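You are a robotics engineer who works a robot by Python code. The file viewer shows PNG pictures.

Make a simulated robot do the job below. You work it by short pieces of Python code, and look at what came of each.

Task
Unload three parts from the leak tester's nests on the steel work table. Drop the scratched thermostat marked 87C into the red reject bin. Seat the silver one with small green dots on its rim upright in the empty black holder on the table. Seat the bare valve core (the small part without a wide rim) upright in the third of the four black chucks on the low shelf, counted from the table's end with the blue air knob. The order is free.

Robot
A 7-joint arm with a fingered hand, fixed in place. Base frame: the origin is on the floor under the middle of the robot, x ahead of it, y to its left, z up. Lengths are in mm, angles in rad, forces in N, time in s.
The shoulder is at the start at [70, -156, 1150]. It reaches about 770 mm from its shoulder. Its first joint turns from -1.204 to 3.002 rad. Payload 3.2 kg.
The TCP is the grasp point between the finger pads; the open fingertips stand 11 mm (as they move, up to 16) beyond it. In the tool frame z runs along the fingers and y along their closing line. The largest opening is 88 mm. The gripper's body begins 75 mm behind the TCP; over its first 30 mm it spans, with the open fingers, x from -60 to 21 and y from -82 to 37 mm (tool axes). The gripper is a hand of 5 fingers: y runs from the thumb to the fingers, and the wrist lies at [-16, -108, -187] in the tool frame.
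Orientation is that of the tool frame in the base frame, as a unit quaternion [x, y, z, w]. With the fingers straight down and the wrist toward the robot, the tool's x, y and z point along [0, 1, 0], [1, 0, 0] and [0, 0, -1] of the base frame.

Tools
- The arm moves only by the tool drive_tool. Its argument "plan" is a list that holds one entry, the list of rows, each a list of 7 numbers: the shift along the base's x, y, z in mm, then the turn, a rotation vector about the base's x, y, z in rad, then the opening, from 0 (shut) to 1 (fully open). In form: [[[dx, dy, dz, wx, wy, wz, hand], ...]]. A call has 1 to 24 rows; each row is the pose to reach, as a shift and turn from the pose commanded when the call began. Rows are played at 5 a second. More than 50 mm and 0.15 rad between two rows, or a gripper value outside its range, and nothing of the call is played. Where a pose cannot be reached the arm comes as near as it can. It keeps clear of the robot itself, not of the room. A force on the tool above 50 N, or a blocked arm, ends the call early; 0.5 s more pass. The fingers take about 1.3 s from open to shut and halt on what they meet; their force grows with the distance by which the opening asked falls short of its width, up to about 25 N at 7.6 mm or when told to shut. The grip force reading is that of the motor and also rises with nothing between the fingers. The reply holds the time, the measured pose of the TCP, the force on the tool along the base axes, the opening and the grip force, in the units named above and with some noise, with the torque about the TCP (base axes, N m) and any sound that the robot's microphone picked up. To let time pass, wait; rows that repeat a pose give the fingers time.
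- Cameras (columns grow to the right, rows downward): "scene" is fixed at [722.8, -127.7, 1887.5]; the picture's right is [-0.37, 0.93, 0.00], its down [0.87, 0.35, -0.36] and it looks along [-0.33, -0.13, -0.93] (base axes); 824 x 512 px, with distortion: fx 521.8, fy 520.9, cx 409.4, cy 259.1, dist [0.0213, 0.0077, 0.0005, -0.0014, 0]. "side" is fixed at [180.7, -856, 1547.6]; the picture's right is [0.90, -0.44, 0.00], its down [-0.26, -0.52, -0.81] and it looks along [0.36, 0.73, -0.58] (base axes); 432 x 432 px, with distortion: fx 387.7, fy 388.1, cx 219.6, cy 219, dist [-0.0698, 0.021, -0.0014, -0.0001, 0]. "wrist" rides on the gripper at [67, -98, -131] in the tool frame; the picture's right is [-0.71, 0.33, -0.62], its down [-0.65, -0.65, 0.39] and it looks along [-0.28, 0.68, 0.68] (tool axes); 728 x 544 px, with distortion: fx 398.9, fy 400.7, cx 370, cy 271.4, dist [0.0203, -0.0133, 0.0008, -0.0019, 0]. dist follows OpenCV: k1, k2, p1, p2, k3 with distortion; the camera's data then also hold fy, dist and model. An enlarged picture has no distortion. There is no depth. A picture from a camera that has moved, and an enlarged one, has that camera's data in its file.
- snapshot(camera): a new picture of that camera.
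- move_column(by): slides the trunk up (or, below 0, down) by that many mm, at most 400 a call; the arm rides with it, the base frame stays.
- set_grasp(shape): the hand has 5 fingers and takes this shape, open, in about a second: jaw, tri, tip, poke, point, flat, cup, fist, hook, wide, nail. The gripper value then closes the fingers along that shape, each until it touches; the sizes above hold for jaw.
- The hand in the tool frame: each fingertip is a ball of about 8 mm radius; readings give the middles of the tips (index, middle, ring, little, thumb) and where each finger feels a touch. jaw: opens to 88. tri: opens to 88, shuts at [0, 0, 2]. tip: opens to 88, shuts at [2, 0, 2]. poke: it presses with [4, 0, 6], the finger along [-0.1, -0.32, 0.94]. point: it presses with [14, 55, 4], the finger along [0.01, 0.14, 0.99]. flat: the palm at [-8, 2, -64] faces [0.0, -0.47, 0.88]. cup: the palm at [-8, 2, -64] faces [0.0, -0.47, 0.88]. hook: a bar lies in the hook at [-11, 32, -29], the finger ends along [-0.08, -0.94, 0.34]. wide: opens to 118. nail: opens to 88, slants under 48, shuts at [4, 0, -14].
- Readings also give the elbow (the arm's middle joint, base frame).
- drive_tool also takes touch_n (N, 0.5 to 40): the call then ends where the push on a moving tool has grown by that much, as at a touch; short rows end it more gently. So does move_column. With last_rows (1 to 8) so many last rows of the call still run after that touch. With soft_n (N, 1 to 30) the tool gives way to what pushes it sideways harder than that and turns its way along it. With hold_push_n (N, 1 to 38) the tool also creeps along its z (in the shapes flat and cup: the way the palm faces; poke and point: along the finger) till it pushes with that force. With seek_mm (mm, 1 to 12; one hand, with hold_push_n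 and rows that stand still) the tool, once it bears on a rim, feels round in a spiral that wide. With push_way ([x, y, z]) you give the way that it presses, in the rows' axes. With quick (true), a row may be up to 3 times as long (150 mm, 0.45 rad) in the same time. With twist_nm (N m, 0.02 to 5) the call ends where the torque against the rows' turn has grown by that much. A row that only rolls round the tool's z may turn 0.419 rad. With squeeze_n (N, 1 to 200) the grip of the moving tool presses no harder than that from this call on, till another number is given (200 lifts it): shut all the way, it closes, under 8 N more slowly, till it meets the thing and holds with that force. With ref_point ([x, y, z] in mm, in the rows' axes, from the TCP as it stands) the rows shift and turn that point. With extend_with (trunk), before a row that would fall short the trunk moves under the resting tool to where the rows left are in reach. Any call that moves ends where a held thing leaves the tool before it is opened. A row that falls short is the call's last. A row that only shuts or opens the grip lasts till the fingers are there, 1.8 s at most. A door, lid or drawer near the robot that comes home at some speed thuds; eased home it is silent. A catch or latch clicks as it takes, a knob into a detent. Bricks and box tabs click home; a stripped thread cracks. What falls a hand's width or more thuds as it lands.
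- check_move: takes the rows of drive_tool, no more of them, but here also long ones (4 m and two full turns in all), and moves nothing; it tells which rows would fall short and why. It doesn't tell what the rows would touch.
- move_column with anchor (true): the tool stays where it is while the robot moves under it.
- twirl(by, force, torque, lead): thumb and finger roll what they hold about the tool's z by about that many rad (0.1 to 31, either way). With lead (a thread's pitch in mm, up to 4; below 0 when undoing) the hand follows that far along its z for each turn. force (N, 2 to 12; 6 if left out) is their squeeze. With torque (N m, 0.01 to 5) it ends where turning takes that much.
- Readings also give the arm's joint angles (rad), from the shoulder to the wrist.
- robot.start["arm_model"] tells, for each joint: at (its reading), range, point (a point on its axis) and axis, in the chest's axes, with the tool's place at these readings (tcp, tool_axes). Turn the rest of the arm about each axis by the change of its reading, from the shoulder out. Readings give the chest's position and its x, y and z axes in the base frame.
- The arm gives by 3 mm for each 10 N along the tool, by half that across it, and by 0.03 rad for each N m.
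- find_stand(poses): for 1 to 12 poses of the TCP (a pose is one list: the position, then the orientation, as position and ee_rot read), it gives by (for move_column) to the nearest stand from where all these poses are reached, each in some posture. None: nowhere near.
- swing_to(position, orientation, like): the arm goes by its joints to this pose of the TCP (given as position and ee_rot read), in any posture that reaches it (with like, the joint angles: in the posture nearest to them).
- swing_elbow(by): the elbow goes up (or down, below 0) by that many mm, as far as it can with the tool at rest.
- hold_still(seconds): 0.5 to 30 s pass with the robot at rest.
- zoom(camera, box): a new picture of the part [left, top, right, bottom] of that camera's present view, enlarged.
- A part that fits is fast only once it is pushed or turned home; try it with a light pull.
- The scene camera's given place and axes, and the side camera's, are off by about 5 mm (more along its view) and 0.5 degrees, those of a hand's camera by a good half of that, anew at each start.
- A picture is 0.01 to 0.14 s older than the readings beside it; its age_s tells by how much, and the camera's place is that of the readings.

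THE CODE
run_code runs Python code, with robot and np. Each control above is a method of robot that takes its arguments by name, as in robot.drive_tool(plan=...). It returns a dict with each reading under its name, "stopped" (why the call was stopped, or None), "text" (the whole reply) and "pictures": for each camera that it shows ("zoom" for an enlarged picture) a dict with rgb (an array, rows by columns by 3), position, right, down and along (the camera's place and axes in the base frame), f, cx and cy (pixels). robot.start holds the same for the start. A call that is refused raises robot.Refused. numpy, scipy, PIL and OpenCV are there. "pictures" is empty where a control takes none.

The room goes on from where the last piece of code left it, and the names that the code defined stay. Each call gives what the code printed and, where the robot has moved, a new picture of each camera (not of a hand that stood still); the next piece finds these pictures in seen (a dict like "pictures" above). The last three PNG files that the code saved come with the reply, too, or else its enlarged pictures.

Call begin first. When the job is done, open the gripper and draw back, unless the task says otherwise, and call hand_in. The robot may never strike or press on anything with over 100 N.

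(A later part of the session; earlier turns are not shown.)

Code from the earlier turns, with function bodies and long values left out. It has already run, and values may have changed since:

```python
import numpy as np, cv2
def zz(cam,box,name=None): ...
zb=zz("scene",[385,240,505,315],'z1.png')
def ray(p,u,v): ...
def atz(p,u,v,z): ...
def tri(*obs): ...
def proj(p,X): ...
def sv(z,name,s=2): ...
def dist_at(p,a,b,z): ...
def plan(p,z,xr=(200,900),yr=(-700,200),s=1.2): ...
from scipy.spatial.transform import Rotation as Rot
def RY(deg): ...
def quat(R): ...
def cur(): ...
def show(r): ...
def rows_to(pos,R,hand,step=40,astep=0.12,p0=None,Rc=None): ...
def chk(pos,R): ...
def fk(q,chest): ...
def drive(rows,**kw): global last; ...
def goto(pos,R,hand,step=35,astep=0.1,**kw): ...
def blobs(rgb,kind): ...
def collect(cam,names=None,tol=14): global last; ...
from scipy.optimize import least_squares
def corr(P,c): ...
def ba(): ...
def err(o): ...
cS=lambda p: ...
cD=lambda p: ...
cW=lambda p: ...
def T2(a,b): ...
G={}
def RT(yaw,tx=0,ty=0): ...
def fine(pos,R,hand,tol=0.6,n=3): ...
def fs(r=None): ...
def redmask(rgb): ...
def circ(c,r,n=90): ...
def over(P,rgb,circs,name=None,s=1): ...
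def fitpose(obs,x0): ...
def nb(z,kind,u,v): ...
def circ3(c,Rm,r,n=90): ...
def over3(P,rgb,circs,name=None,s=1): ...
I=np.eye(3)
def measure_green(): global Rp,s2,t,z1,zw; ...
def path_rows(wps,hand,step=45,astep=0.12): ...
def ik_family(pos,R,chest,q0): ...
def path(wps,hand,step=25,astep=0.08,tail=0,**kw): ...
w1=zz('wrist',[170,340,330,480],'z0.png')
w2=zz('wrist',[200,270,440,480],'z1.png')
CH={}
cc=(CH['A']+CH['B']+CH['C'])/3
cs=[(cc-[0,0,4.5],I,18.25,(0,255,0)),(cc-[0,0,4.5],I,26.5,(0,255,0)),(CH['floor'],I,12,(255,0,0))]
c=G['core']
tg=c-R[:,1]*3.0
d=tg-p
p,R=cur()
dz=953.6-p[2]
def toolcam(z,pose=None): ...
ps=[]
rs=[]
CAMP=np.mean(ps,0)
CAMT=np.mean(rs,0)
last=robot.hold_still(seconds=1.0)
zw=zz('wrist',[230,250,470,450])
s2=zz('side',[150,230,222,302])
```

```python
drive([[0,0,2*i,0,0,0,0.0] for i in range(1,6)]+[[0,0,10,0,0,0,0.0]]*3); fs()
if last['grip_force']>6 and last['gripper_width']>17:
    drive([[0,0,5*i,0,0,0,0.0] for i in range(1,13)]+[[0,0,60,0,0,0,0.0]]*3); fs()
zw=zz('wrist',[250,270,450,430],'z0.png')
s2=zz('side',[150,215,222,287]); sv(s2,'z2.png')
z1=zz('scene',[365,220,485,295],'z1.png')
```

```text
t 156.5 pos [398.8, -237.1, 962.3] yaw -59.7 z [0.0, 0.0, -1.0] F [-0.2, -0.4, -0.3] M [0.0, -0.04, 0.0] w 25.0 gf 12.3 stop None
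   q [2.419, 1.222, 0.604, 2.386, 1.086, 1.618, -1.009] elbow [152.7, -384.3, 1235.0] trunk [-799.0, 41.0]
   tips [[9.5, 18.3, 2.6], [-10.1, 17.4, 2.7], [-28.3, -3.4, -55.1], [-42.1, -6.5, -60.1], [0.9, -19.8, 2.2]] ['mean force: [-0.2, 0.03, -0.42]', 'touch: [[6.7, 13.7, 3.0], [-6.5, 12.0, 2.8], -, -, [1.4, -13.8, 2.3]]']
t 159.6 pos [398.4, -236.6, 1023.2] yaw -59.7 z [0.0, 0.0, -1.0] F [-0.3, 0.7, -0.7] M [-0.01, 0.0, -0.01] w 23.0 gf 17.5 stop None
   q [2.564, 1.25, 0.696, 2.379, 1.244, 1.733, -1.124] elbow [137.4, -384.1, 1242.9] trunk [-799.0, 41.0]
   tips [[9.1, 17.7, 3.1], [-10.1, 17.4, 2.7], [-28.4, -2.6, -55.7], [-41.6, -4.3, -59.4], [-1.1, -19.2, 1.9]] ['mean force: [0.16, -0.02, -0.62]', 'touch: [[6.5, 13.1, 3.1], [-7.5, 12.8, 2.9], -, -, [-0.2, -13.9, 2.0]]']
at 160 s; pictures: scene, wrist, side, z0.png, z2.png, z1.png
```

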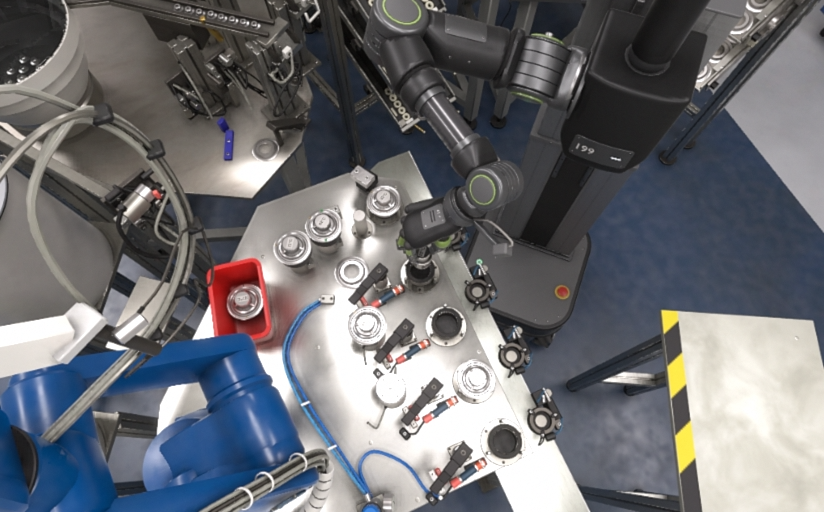

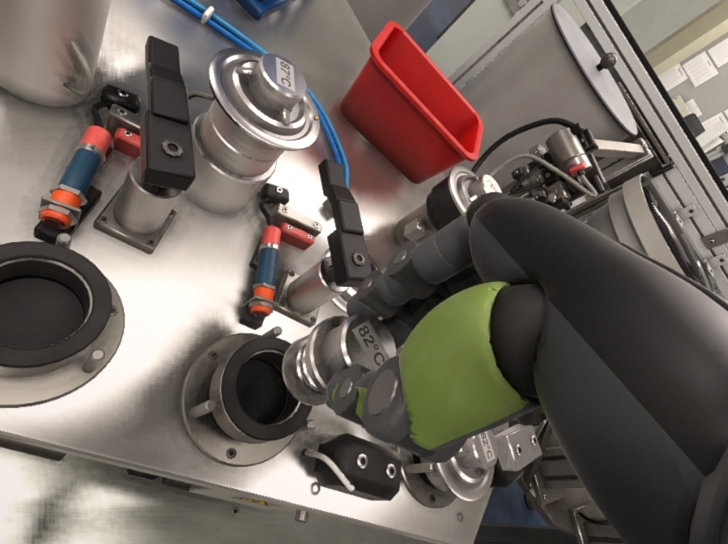

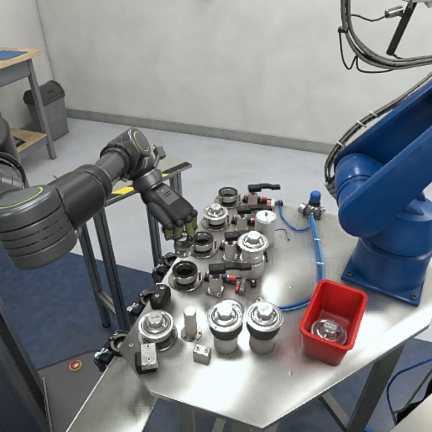

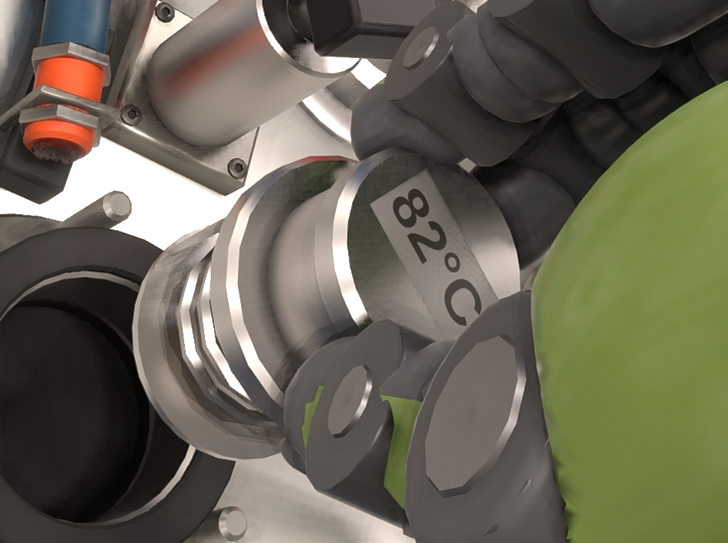

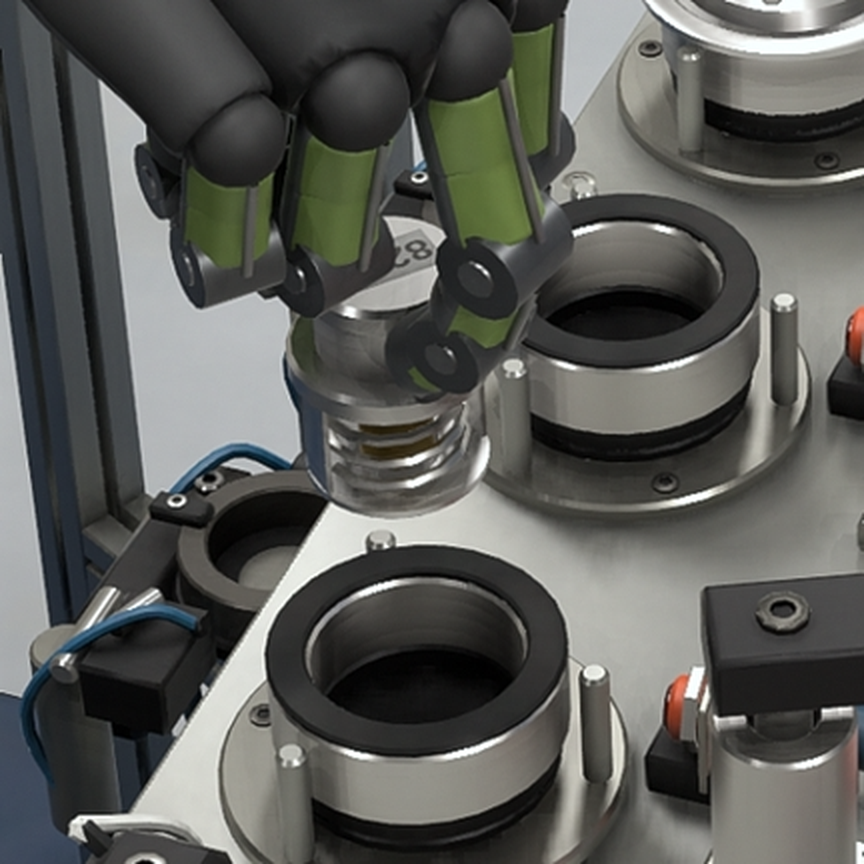

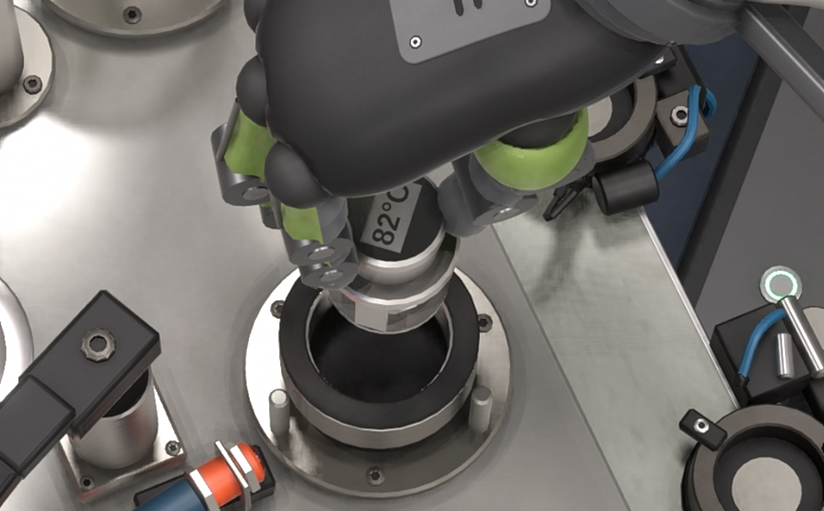

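```python
def fitcore(sets,x0,free=True,fix=(13,17,48)):
    # sets: (P, which, pts)
    def unpack(x):
        ax=np.array([x[3],x[4],1.]);ax/=np.linalg.norm(ax)
        w=np.cross([0,0,1.],ax); Rm=Rot.from_rotvec(w).as_matrix()
        return x[:3],Rm,x[5],x[6],x[7]
    def res(x):
        t,Rm,rt,rb,L=unpack(x); r=[]
        for P,which,pts in sets:
            c,rad=(t,rt) if which=='top' else (t-Rm[:,2]*L,rb)
            C=proj(P,circ3(c,Rm,rad,721)); s=np.linalg.norm(c-P['position'])/P['f']; cen=proj(P,c)[0]
            for q in pts:
                dd=np.linalg.norm(C-q,axis=1); i=int(np.argmin(dd[:-1])); tn=C[i+1]-C[i-1 if i else -2]; tn/=np.linalg.norm(tn); nn=np.array([tn[1],-tn[0]])
                r.append((q-C[i])@nn*s/0.3)
        k=(0.5,0.5,1.0) if free else (0.02,0.02,0.02)
        r+=[(x[5]-fix[0])/k[0],(x[6]-fix[1])/k[1],(x[7]-fix[2])/k[2]]
        return np.array(r)
    s=least_squares(res,np.r_[x0,0,0,fix],diff_step=None,x_scale=[1,1,1,.02,.02,1,1,1])
    t,Rm,rt,rb,L=unpack(s.x); print('top',t,'axis',Rm[:,2].round(3).tolist(),'bottom',t-Rm[:,2]*L,'r',round(rt,1),round(rb,1),'L',round(L,1),'rms',np.sqrt((s.fun**2).mean())*0.3)
    return t,Rm,rt,rb,L
sets=[(cW(zw),'top',np.array([(347,235),(352,200),(372,167),(400,153),(360,290),(375,315),(485,190),(508,230),(519,280)],float)),
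(cW(zw),'bot',np.array([(133,320),(137,295),(150,265),(180,240),(140,360),(165,408),(200,443),(245,458)],float)),
(cD(s2),'bot',np.array([(400,517),(350,510),(450,505),(485,475),(320,487)],float)/2),
(cD(s2),'top',np.array([(385,217),(370,309),(340,302)],float)/2),
(cS(z1),'bot',np.array([(385,335),(355,328),(420,325)],float)),
(cS(z1),'top',np.array([(395,259),(360,250),(430,243),(442,215)],float))]
t,Rp,rt,rb,L=fitcore(sets,cur()[0])
cs=[(t,Rp,rt,(255,0,0)),(t-Rp[:,2]*L,Rp,rb,(255,128,0)),(t-Rp[:,2]*19,Rp,18.2,(0,0,255))]
over3(cS(z1),z1['rgb'],cs,'z1.png');over3(cD(s2),s2['rgb'],cs,'z2.png',2);over3(cW(zw),zw['rgb'],cs,'z0.png');
p,R=cur(); TIN=R.T@(t-p); RIN=R.T@Rp; print(TIN,RIN[:,2].round(3).tolist())
```

```text
top [ 397.6 -237.4 1024.4] axis [-0.007, 0.02, 1.0] bottom [ 398.  -238.2  978.6] r 13.0 17.0 L 45.7 rms 0.5034788433597944
[-1.   0.3 -1.2] [0.003, -0.021, -1.0]
at 160 s; pictures: z1.png, z2.png, z0.png
```

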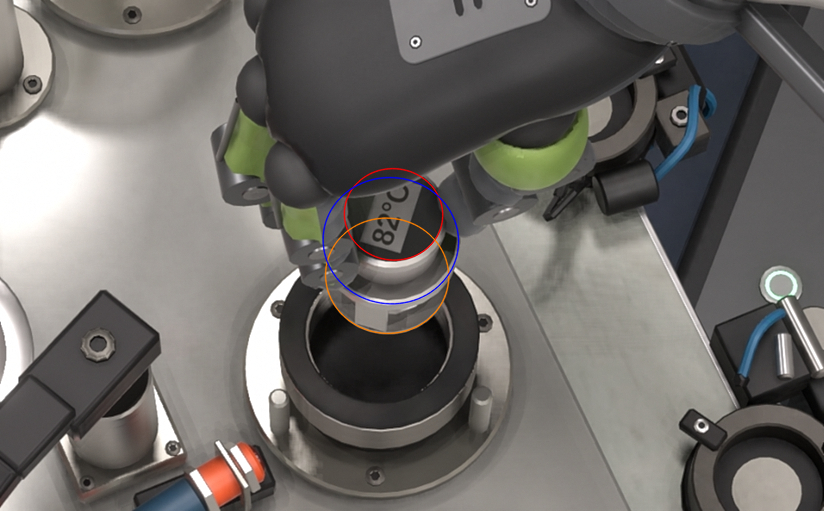

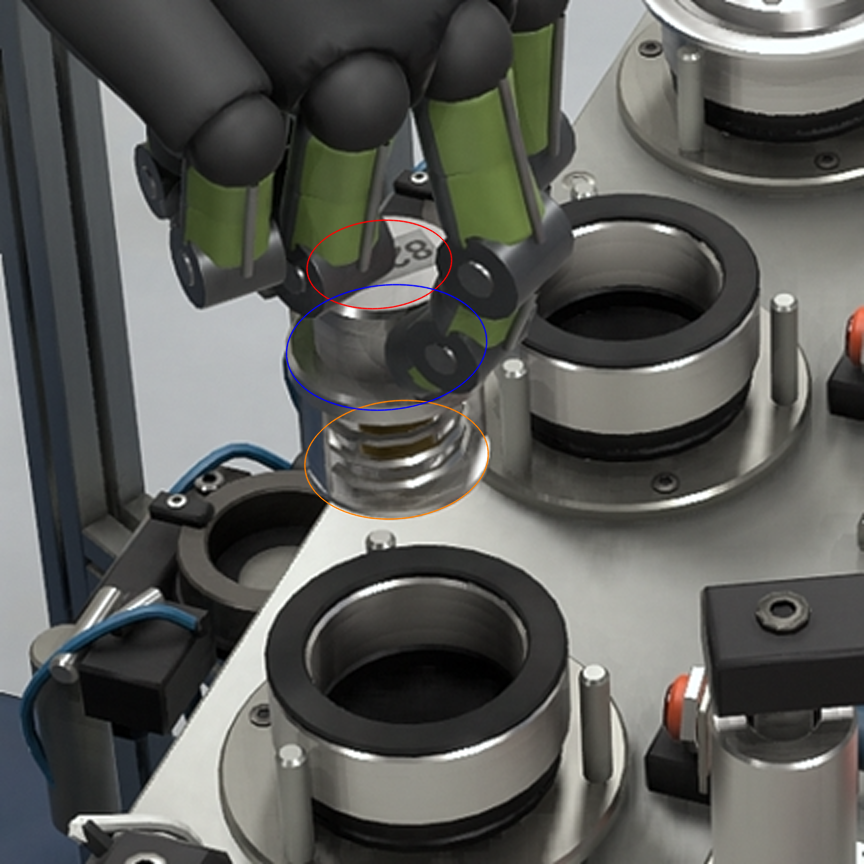

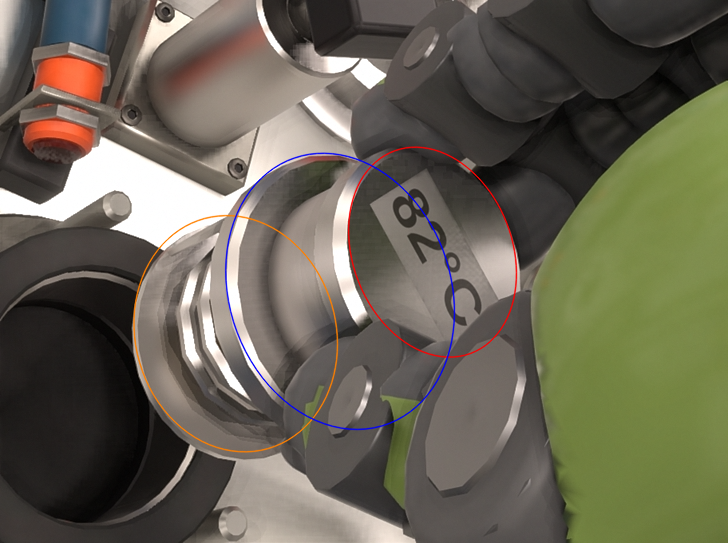

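```python
p,R=cur()
w=np.cross(Rp[:,2],[0,0,1.]); RC=Rot.from_rotvec(w).as_matrix()@RY(-60)
BIN=TIN-RIN[:,2]*L
tcp_for=lambda b: np.array(b)-RC@BIN
print(tcp_for([336.5,-118.9,765]))
r=path([([355,-105,1025],RC),([345,-98,930],RC)],0.0,step=14); fs()
if r and last['grip_force']>6:
    r=path([([338,-108,865],RC),(tcp_for([336.5,-118.9,765]),RC)],0.0,step=10,tail=3,touch_n=4); fs()
last=robot.hold_still(seconds=0.5); show(last)
def look_chuck():
    global zw,s2,z1
    zw=zz('wrist',[225,280,425,440],'z0.png')
    s2=zz('side',[110,260,182,332]); sv(s2,'z2.png')
    z1=zz('scene',[420,250,540,325],'z1.png')
look_chuck()
```

```text
[ 337.3 -118.1  809.6]
t 163.4 pos [347.8, -97.8, 930.8] yaw -60.5 z [-0.008, 0.021, -1.0] F [-0.4, 0.0, -0.6] M [-0.01, 0.0, -0.03] w 19.9 gf 12.6 stop None
   q [2.18, 0.555, 0.866, 2.396, 1.429, 1.546, -0.382] elbow [264.4, -267.8, 1285.3] trunk [-799.0, 41.0]
   tips [[8.4, 15.9, 1.8], [-8.9, 16.0, 3.5], [-28.4, -2.6, -55.7], [-41.6, -4.3, -59.4], [-0.8, -20.8, 1.9]] ['touch: [[6.6, 11.1, 3.5], [-5.5, 13.0, 3.2], -, -, [0.2, -16.2, 2.2]]']
t 169.1 pos [335.1, -119.4, 808.2] yaw -60.0 z [-0.006, 0.021, -1.0] F [-0.3, 0.6, 0.7] M [0.01, 0.0, 0.01] w 20.7 gf 13.1 stop None
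   q [1.876, 0.405, 0.623, 2.258, 1.084, 1.381, -0.161] elbow [300.5, -239.8, 1222.6] trunk [-799.0, 41.0]
   tips [[9.8, 17.1, 2.8], [-8.7, 17.3, 3.0], [-28.4, -2.6, -55.7], [-41.6, -4.3, -59.4], [0.0, -20.7, 1.8]] ['mean force: [-0.09, 0.09, -0.93]', 'touch: [[6.0, 13.6, 2.8], [-5.7, 11.3, 3.1], -, -, [-0.4, -15.1, 2.3]]']
t 169.6 pos [335.2, -119.4, 808.3] yaw -60.0 z [-0.006, 0.021, -1.0] F [0.3, 0.4, -0.9] M [0.04, -0.05, 0.01] w 20.7 gf 12.7 stop None
   q [1.876, 0.405, 0.623, 2.258, 1.084, 1.381, -0.161] elbow [300.5, -239.8, 1222.6] trunk [-799.0, 41.0]
at 170 s; pictures: scene, wrist, side, z0.png, z2.png, z1.png
```

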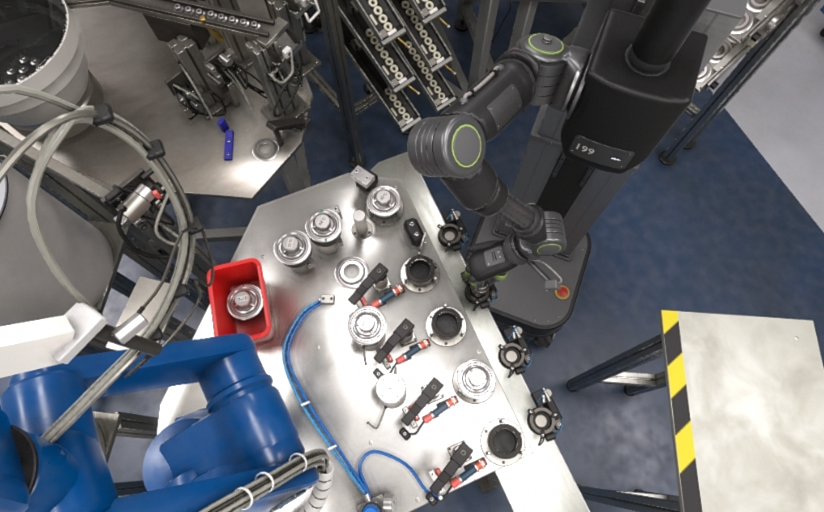

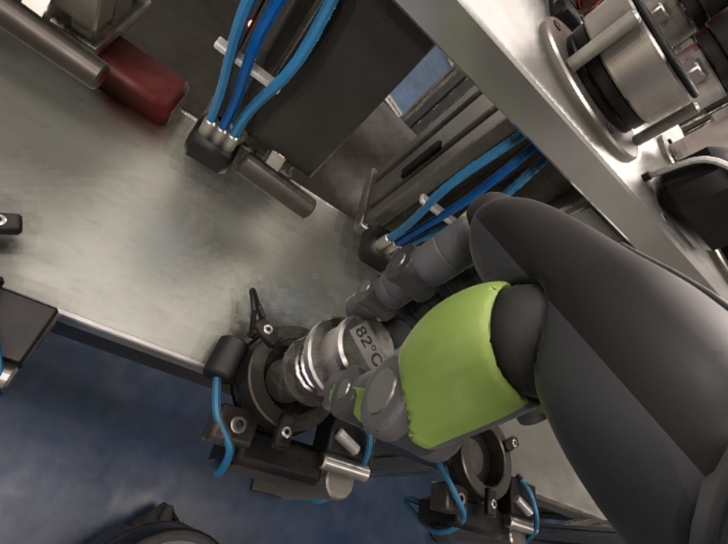

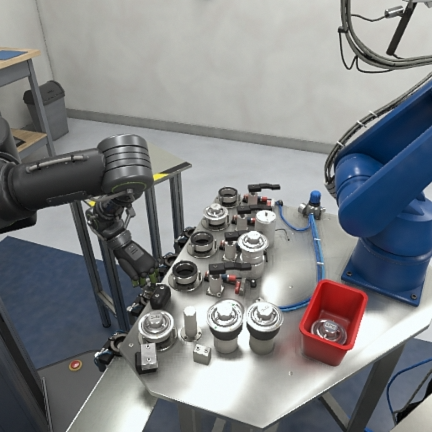

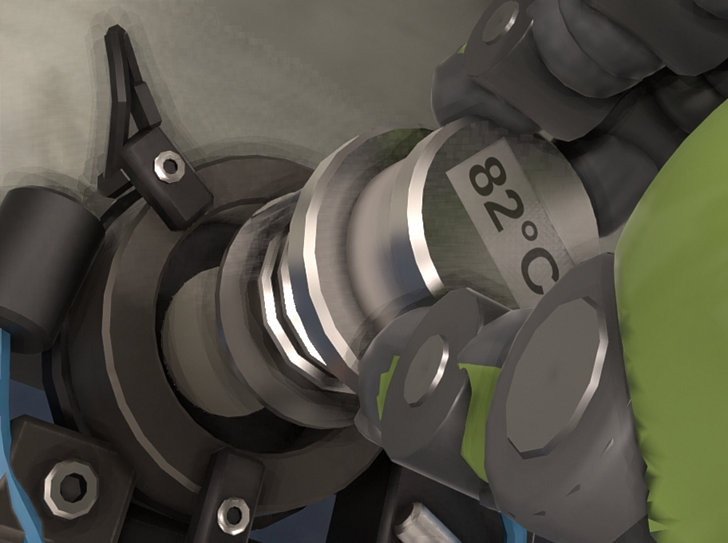

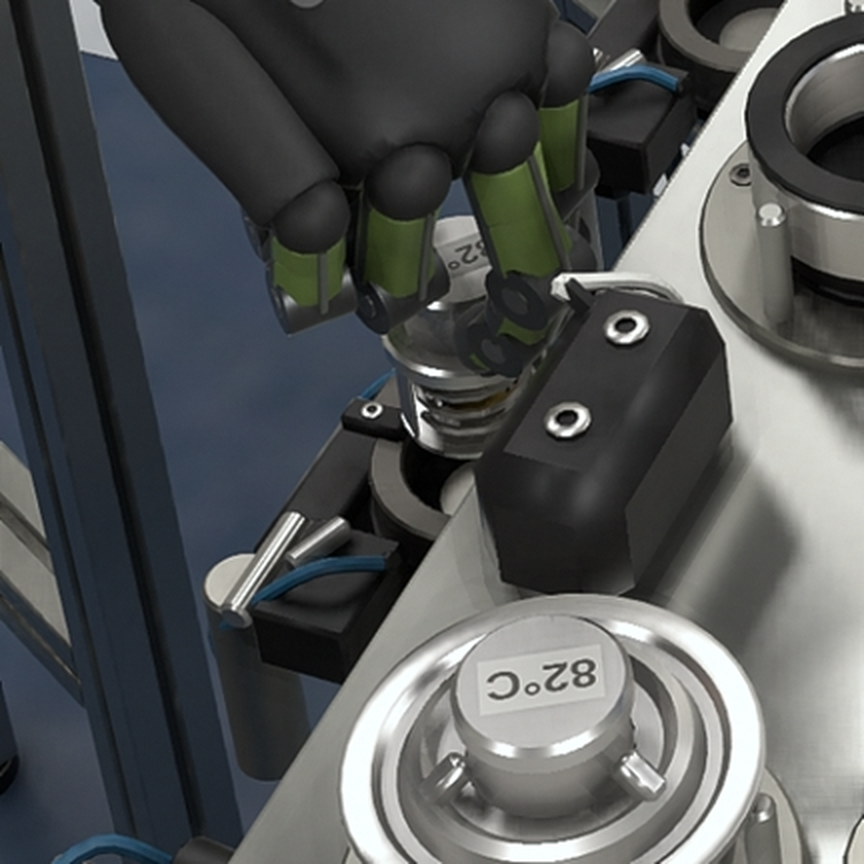

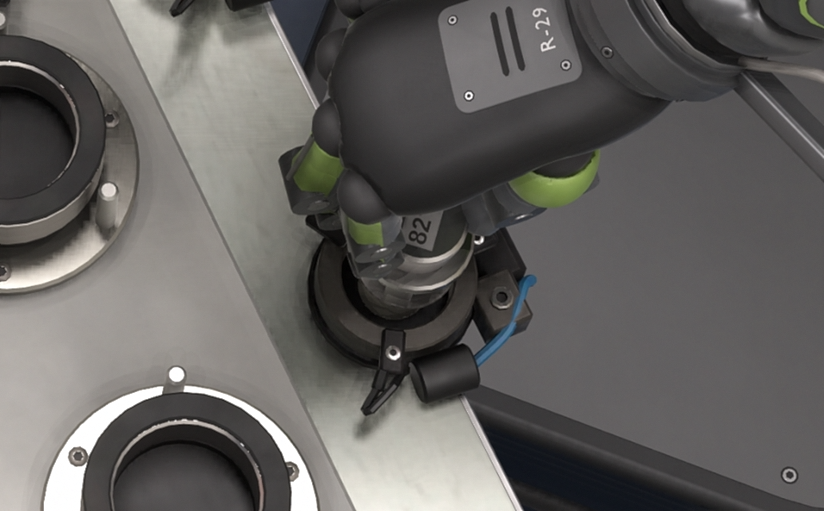

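```python
def anchor(P,marks):
    es=[]
    for n,u,v in marks:
        o,d=ray(P,u,v); e=CH[n]-o; e-=d*(e@d); es.append(e)
    print('anchor',np.array(es))
    Q=dict(P); Q['position']=P['position']+np.mean(es,0); return Q
Wc=anchor(cW(zw),[('A',168,165),('C',234,516),('D',72,487)])
Dc=anchor(cD(s2),[('C',372/2-.25,410/2-.25)])
Sc=anchor(cS(z1),[('A',393,353),('D',503,297)])
sets=[(Wc,'top',np.array([(422,205),(427,170),(447,135),(475,118),(433,255),(446,282),(565,150),(588,195),(598,240)],float)),
(Wc,'bot',np.array([(215,295),(219,265),(233,232),(262,207),(222,335),(247,380),(282,415),(325,428)],float)),
(Dc,'bot',np.array([(465,461),(440,455),(415,440),(405,422)],float)/2),
(Dc,'top',np.array([(465,217),(450,302),(475,301)],float)/2),
(Sc,'bot',np.array([(400,320),(372,311),(430,308)],float)),
(Sc,'top',np.array([(425,256),(450,246),(463,220)],float))]
t,Rp,rt,rb,L2=fitcore(sets,cur()[0],free=False,fix=(13,17.2,46))
cs=[(t,Rp,rt,(255,0,0)),(t-Rp[:,2]*L,Rp,rb,(255,128,0)),([336.5,-118.9,749.2],I,18.8,(0,255,0))]
over3(Sc,z1['rgb'],cs,'z1.png',2);over3(Dc,s2['rgb'],cs,'z2.png',2);over3(Wc,zw['rgb'],cs,'z0.png');
```

```text
anchor [[ 1.6 -0.3  0.3]
 [ 1.6 -0.4 -0.1]
 [ 1.4 -0.1 -0.1]]
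anchor [[0.9 1.3 1.4]]
anchor [[-0.6 -0.2  0.2]
 [-0.2 -0.6  0. ]]
top [ 337.1 -118.   810.3] axis [-0.006, 0.021, 1.0] bottom [ 337.4 -119.   764.3] r 13.0 17.2 L 46.0 rms 0.8811452246697176
at 170 s; pictures: z1.png, z2.png, z0.png
```

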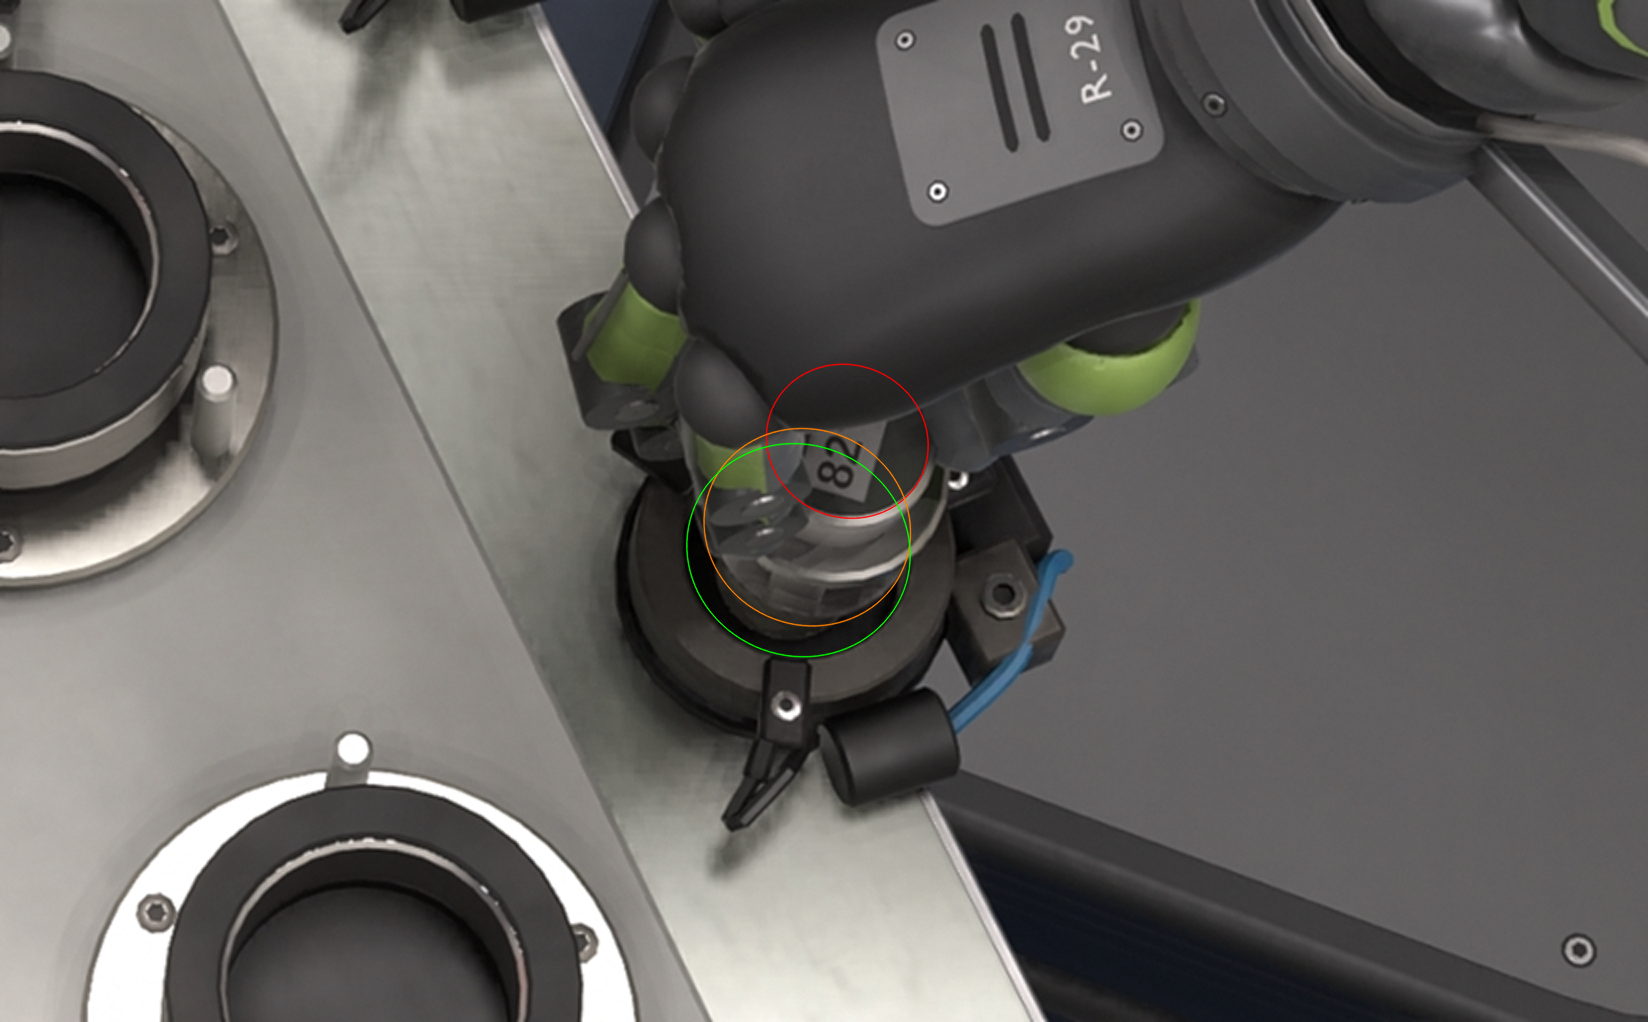

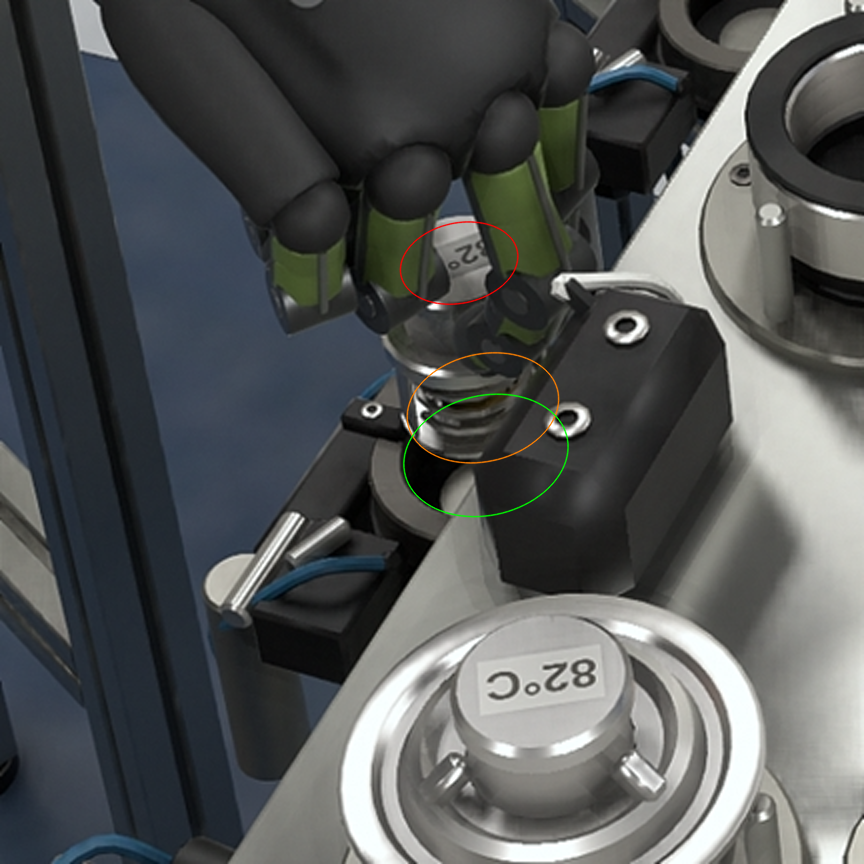

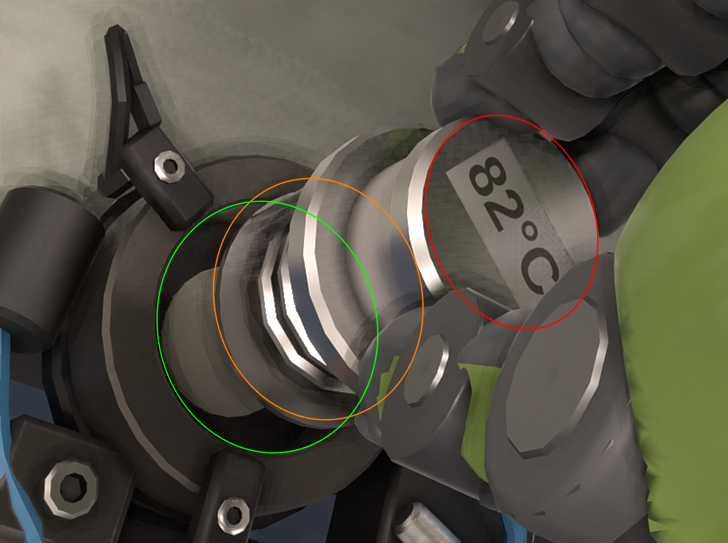

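```python
sets2=[s for i,s in enumerate(sets) if i!=4]
t,Rp,rt,rb,L2=fitcore(sets2,cur()[0],free=False,fix=(13,17.2,46))
b=t-Rp[:,2]*46; d=np.array([336.5,-118.9,755.5])-b; print(d)
drive([[*(d*i/4),0,0,0,0.0] for i in range(1,5)]+[[*d,0,0,0,0.0]]*3,touch_n=2.5); fs()
look_chuck()
```

```text
top [ 337.1 -117.9  810.7] axis [0.012, 0.019, 1.0] bottom [ 336.5 -118.8  764.7] r 13.0 17.2 L 46.0 rms 0.4744279960410842
[-0.  -0.1 -9.2]
t 171.5 pos [334.9, -116.7, 798.9] yaw -60.0 z [-0.006, 0.021, -1.0] F [0.4, 0.0, -0.3] M [0.01, -0.01, 0.01] w 22.7 gf 12.9 stop None
   q [1.847, 0.389, 0.614, 2.236, 1.066, 1.372, -0.147] elbow [303.6, -238.1, 1214.8] trunk [-799.0, 41.0]
   tips [[9.0, 17.1, 2.7], [-8.7, 17.3, 3.0], [-28.4, -2.6, -55.7], [-41.6, -4.3, -59.4], [0.0, -20.7, 1.8]] ['mean force: [-0.48, -0.15, -0.59]', 'touch: [[7.2, 13.2, 3.0], [-5.3, 12.5, 3.0], -, -, [1.3, -15.1, 1.6]]']
at 172 s; pictures: scene, wrist, side, z0.png, z2.png, z1.png
```

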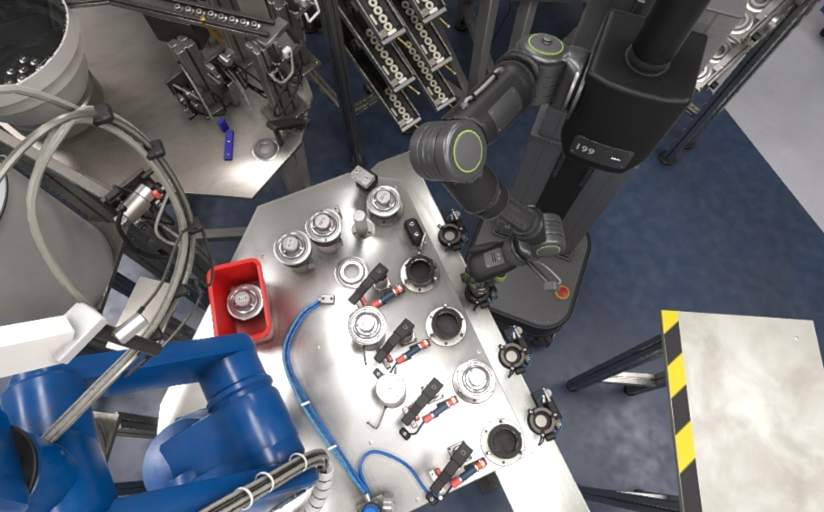

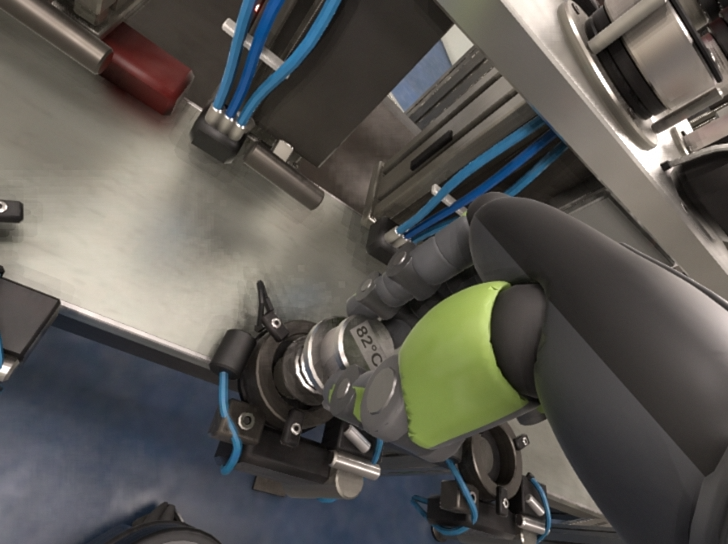

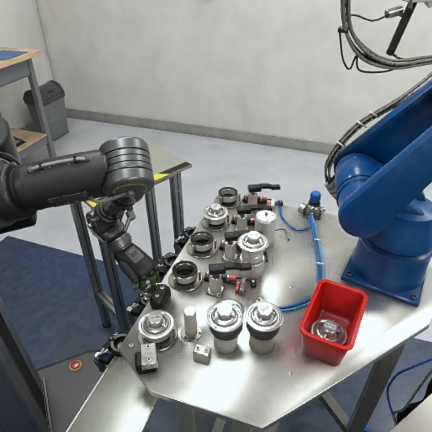

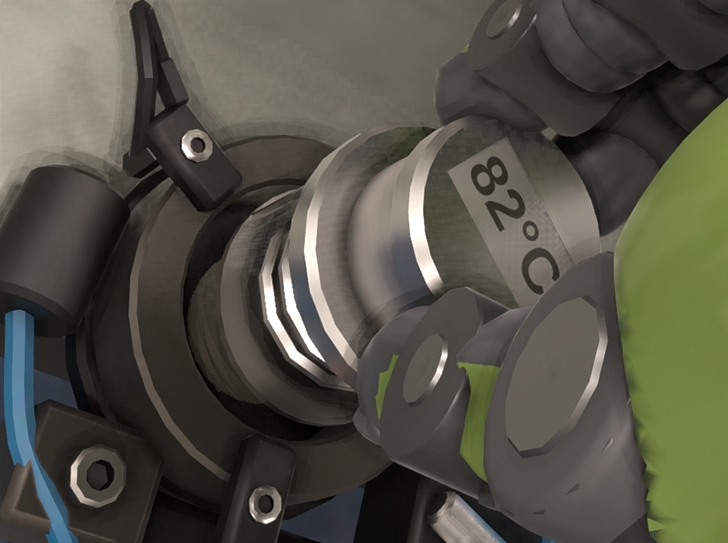

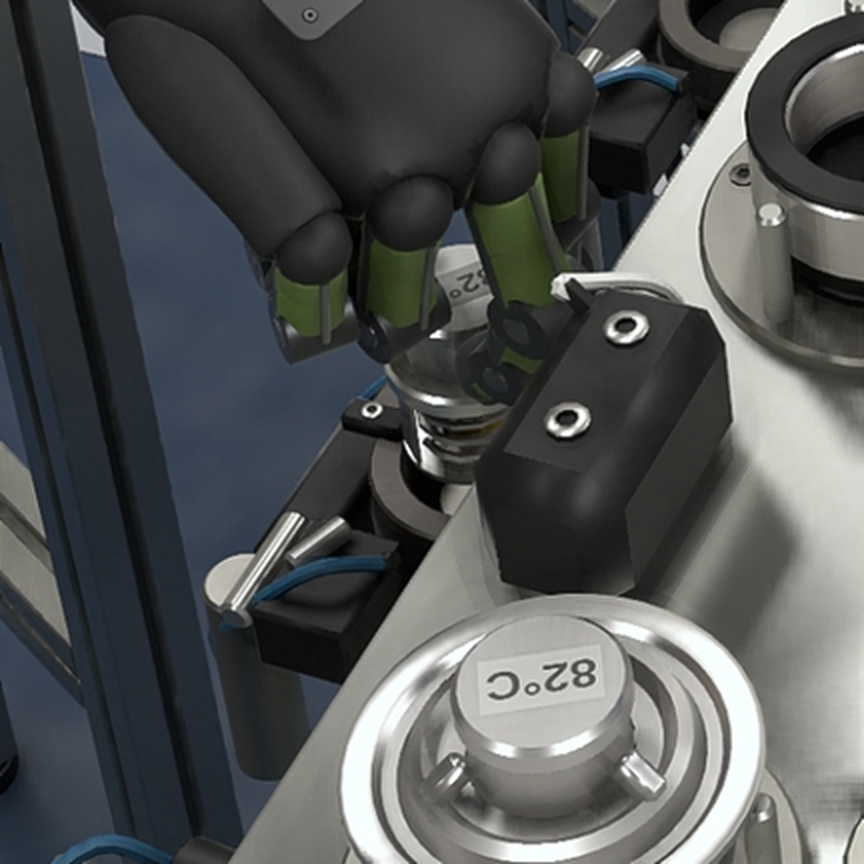

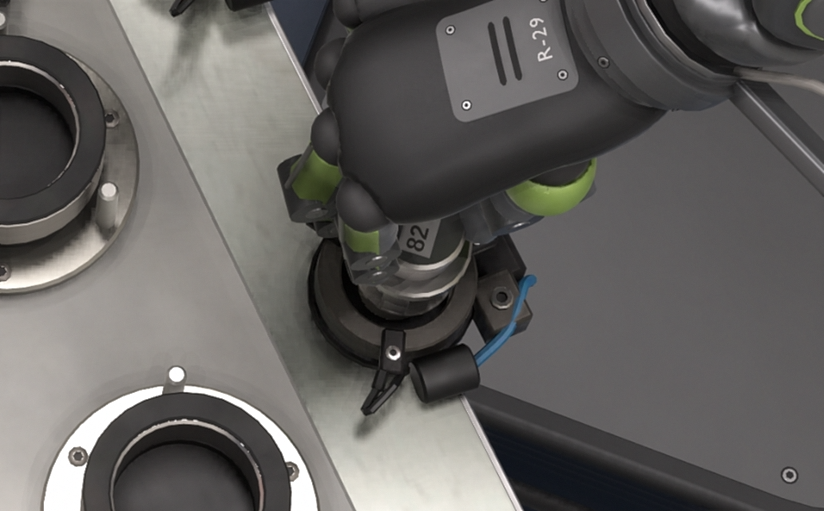

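```python
Wc=anchor(cW(zw),[('A',196,146),('C',265,504),('D',97,476)])
sets3=[(Wc,'top',sets[0][2]+[2,-1]),(Wc,'bot',sets[1][2]+[2,-1]),(Dc,'bot',np.array([(460,485),(440,481),(417,466),(407,449)],float)/2),(Dc,'top',np.array([(467,244),(452,329),(475,328)],float)/2),(Sc,'top',np.array([(423,263),(447,253),(460,227)],float))]
t,Rp,rt,rb,L2=fitcore(sets3,cur()[0],free=False,fix=(13,17.2,46))
b=t-Rp[:,2]*46; d=np.array([336.5,-118.9])-b[:2]; print(d)
if np.linalg.norm(d)<1.5:
    drive([[d[0]*0.5,d[1]*0.5,-1.5*i,0,0,0,0.0] for i in range(1,19)],touch_n=2.5); fs()
    last=robot.hold_still(seconds=0.7); show(last); fs()
look_chuck()
```

```text
anchor [[ 2.3 -0.5  0.5]
 [ 2.1 -0.7  0. ]
 [ 2.1 -0.7  0.1]]
top [ 336.7 -117.8  802.4] axis [0.013, 0.018, 1.0] bottom [ 336.1 -118.7  756.4] r 13.0 17.2 L 46.0 rms 0.44089473289881825
[ 0.4 -0.2]
t 175.2 pos [334.0, -118.7, 780.0] yaw -60.0 z [-0.006, 0.021, -1.0] F [0.9, -0.1, 0.4] M [-0.01, -0.02, 0.01] w 21.1 gf 14.3 stop stopped in row 16: the force on the tool changed by as much as was asked; the commanded pose now lies on the row's line, as far along as the tool got
   q [1.785, 0.356, 0.597, 2.18, 1.033, 1.353, -0.124] elbow [307.2, -226.6, 1201.1] trunk [-799.0, 41.0]
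   tips [[9.0, 17.1, 2.7], [-8.7, 17.3, 3.0], [-28.4, -2.6, -55.7], [-41.6, -4.3, -59.4], [-0.5, -19.7, 1.8]] ['touch: [[7.4, 13.8, 3.0], [-5.9, 13.1, 2.8], -, -, [0.9, -15.0, 2.2]]']
t 175.8 pos [334.1, -118.9, 780.1] yaw -60.0 z [-0.006, 0.021, -1.0] F [0.2, -0.8, 0.7] M [0.0, 0.02, -0.02] w 19.7 gf 11.9 stop None
   q [1.785, 0.356, 0.597, 2.18, 1.031, 1.351, -0.124] elbow [307.2, -226.6, 1201.1] trunk [-799.0, 41.0]
   tips [[9.2, 15.6, 1.9], [-9.6, 16.1, 2.9], [-28.4, -2.6, -55.7], [-41.6, -4.3, -59.4], [-0.7, -20.6, 1.2]] ['mean force: [0.32, -0.54, 0.94]', 'touch: [[6.2, 11.9, -0.2], [-6.1, 12.2, 3.2], -, -, [-0.7, -16.2, 2.3]]']
at 176 s; pictures: scene, wrist, side, z0.png, z2.png, z1.png
```

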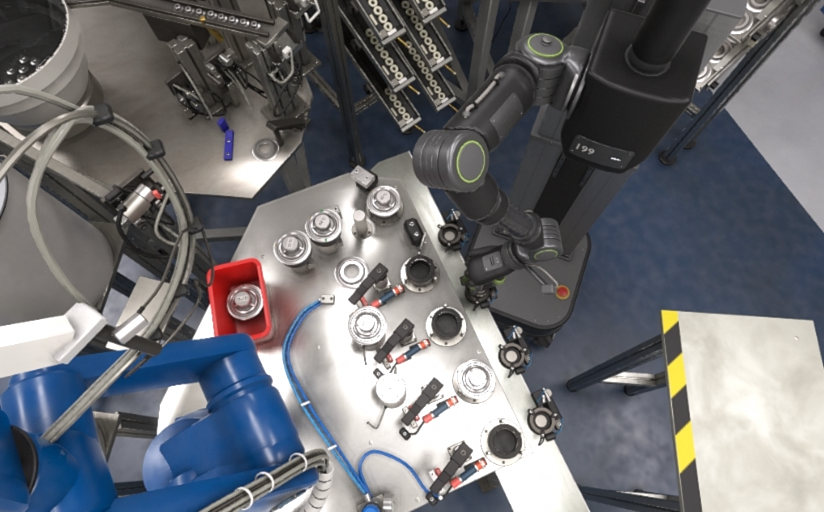

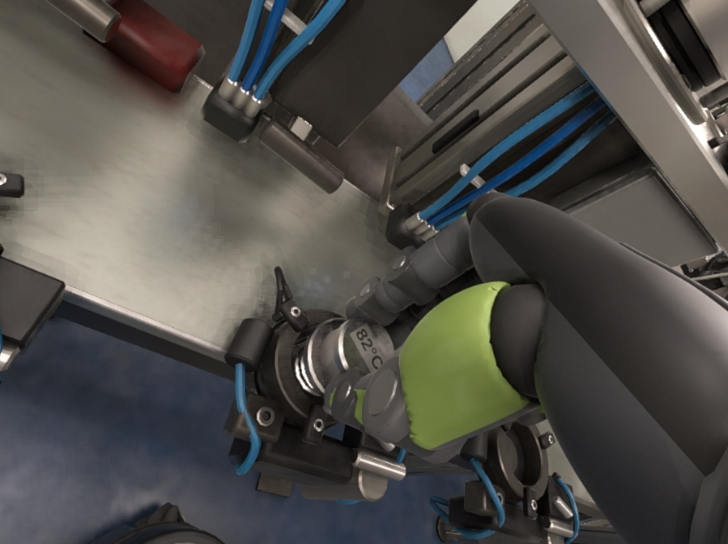

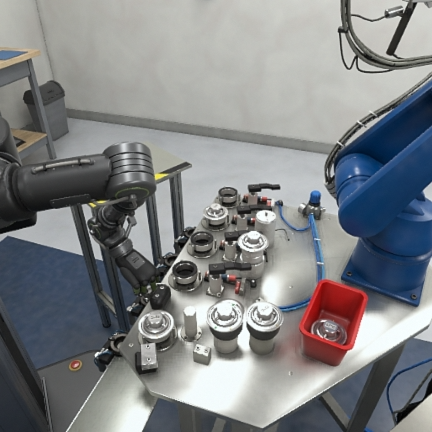

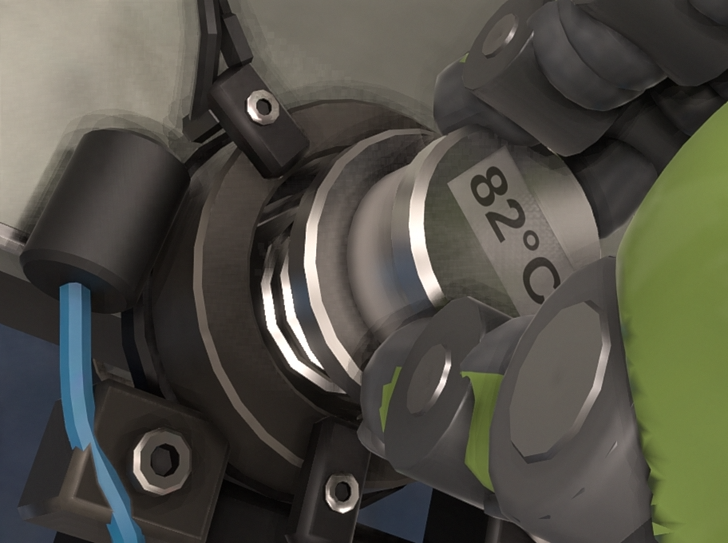

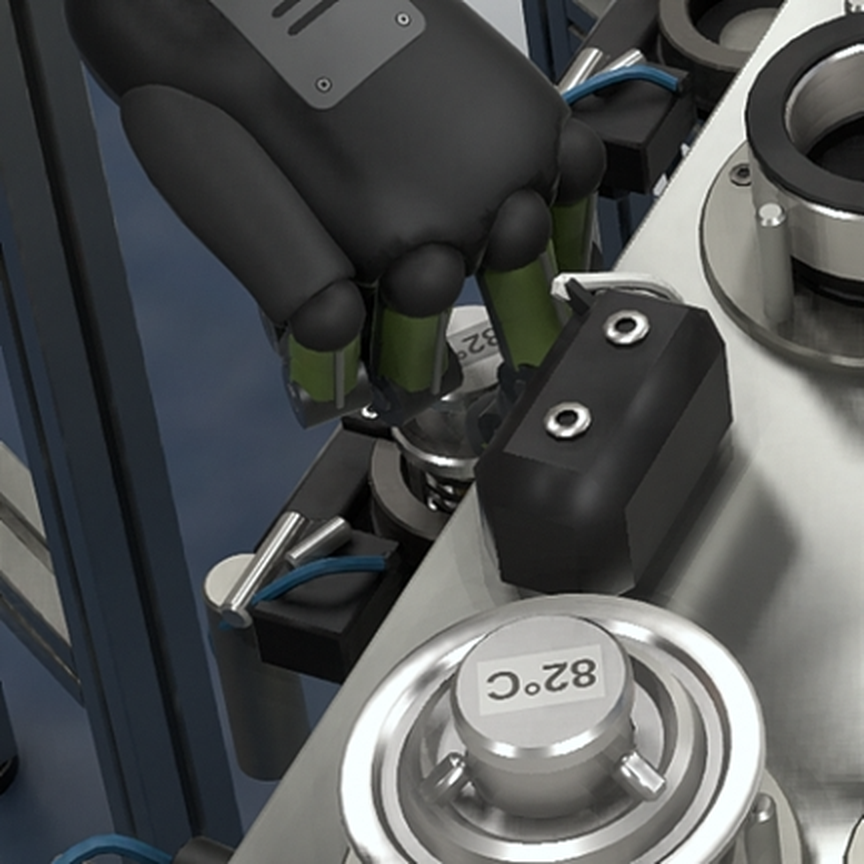

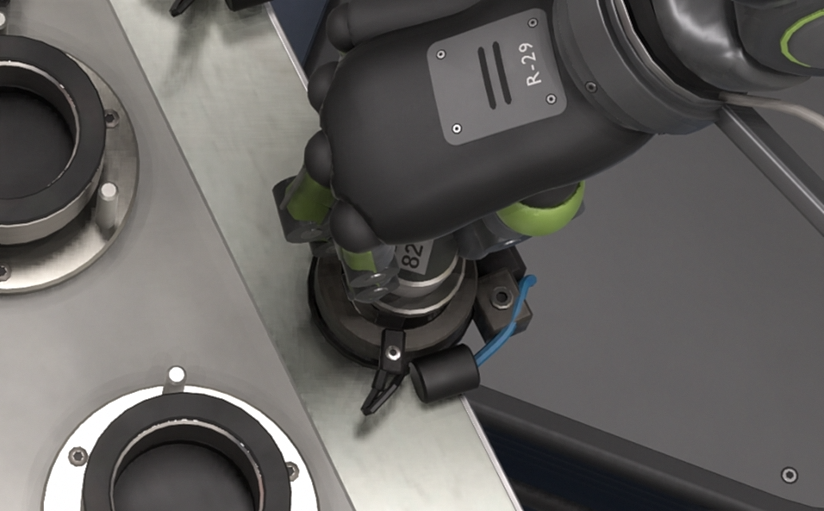

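```python
drive([[0,0,0,0,0,0,0.42]]*4); fs()
drive([[0,0,z,0,0,0,0.42] for z in (3,7,14,22,32,42)]+[[0,0,42,0,0,0,0.42]]*2); fs()
path([([330,-100,850],RY(-60))],0.42,step=15,tail=2)
last=robot.hold_still(seconds=1.0)
zw=zz('wrist',[190,300,390,460],'z0.png')
s2=zz('side',[110,260,182,332]); sv(s2,'z2.png')
z1=zz('scene',[420,250,540,325],'z1.png')
```

```text
t 177.7 pos [333.5, -119.1, 779.6] yaw -60.0 z [-0.006, 0.021, -1.0] F [-0.6, 0.4, 0.4] M [0.04, 0.01, 0.0] w 36.4 gf 0.1 stop None
   q [1.784, 0.356, 0.595, 2.182, 1.03, 1.351, -0.122] elbow [307.2, -226.6, 1201.1] trunk [-799.0, 41.0]
   tips [[8.9, 25.5, 3.1], [-8.7, 26.0, 2.8], [-28.5, -4.4, -48.5], [-41.9, -6.1, -52.7], [-0.4, -27.9, 2.2]] ['mean force: [0.5, -0.36, 0.36]']
t 179.5 pos [335.2, -118.9, 821.3] yaw -60.0 z [-0.006, 0.021, -1.0] F [0.1, 0.2, 0.6] M [-0.01, -0.03, -0.02] w 36.4 gf 0.0 stop None
   q [1.923, 0.421, 0.63, 2.293, 1.114, 1.388, -0.176] elbow [296.0, -242.2, 1232.5] trunk [-799.0, 41.0]
   tips [[8.9, 25.5, 3.1], [-8.7, 26.0, 2.8], [-27.8, -4.3, -46.8], [-41.9, -6.1, -52.7], [-0.4, -27.9, 2.2]] ['mean force: [-0.02, -0.02, 0.46]']
t 180.6 pos [328.1, -101.3, 852.6] yaw -59.9 z [-0.008, -0.002, -1.0] F [0.0, 0.7, -0.4] M [-0.02, 0.01, 0.0] w 36.4 gf 0.0 stop None
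   q [1.969, 0.387, 0.73, 2.327, 1.236, 1.464, -0.182] elbow [296.8, -233.5, 1245.2] trunk [-799.0, 41.0]
at 182 s; pictures: scene, wrist, side, z0.png, z2.png, z1.png
```

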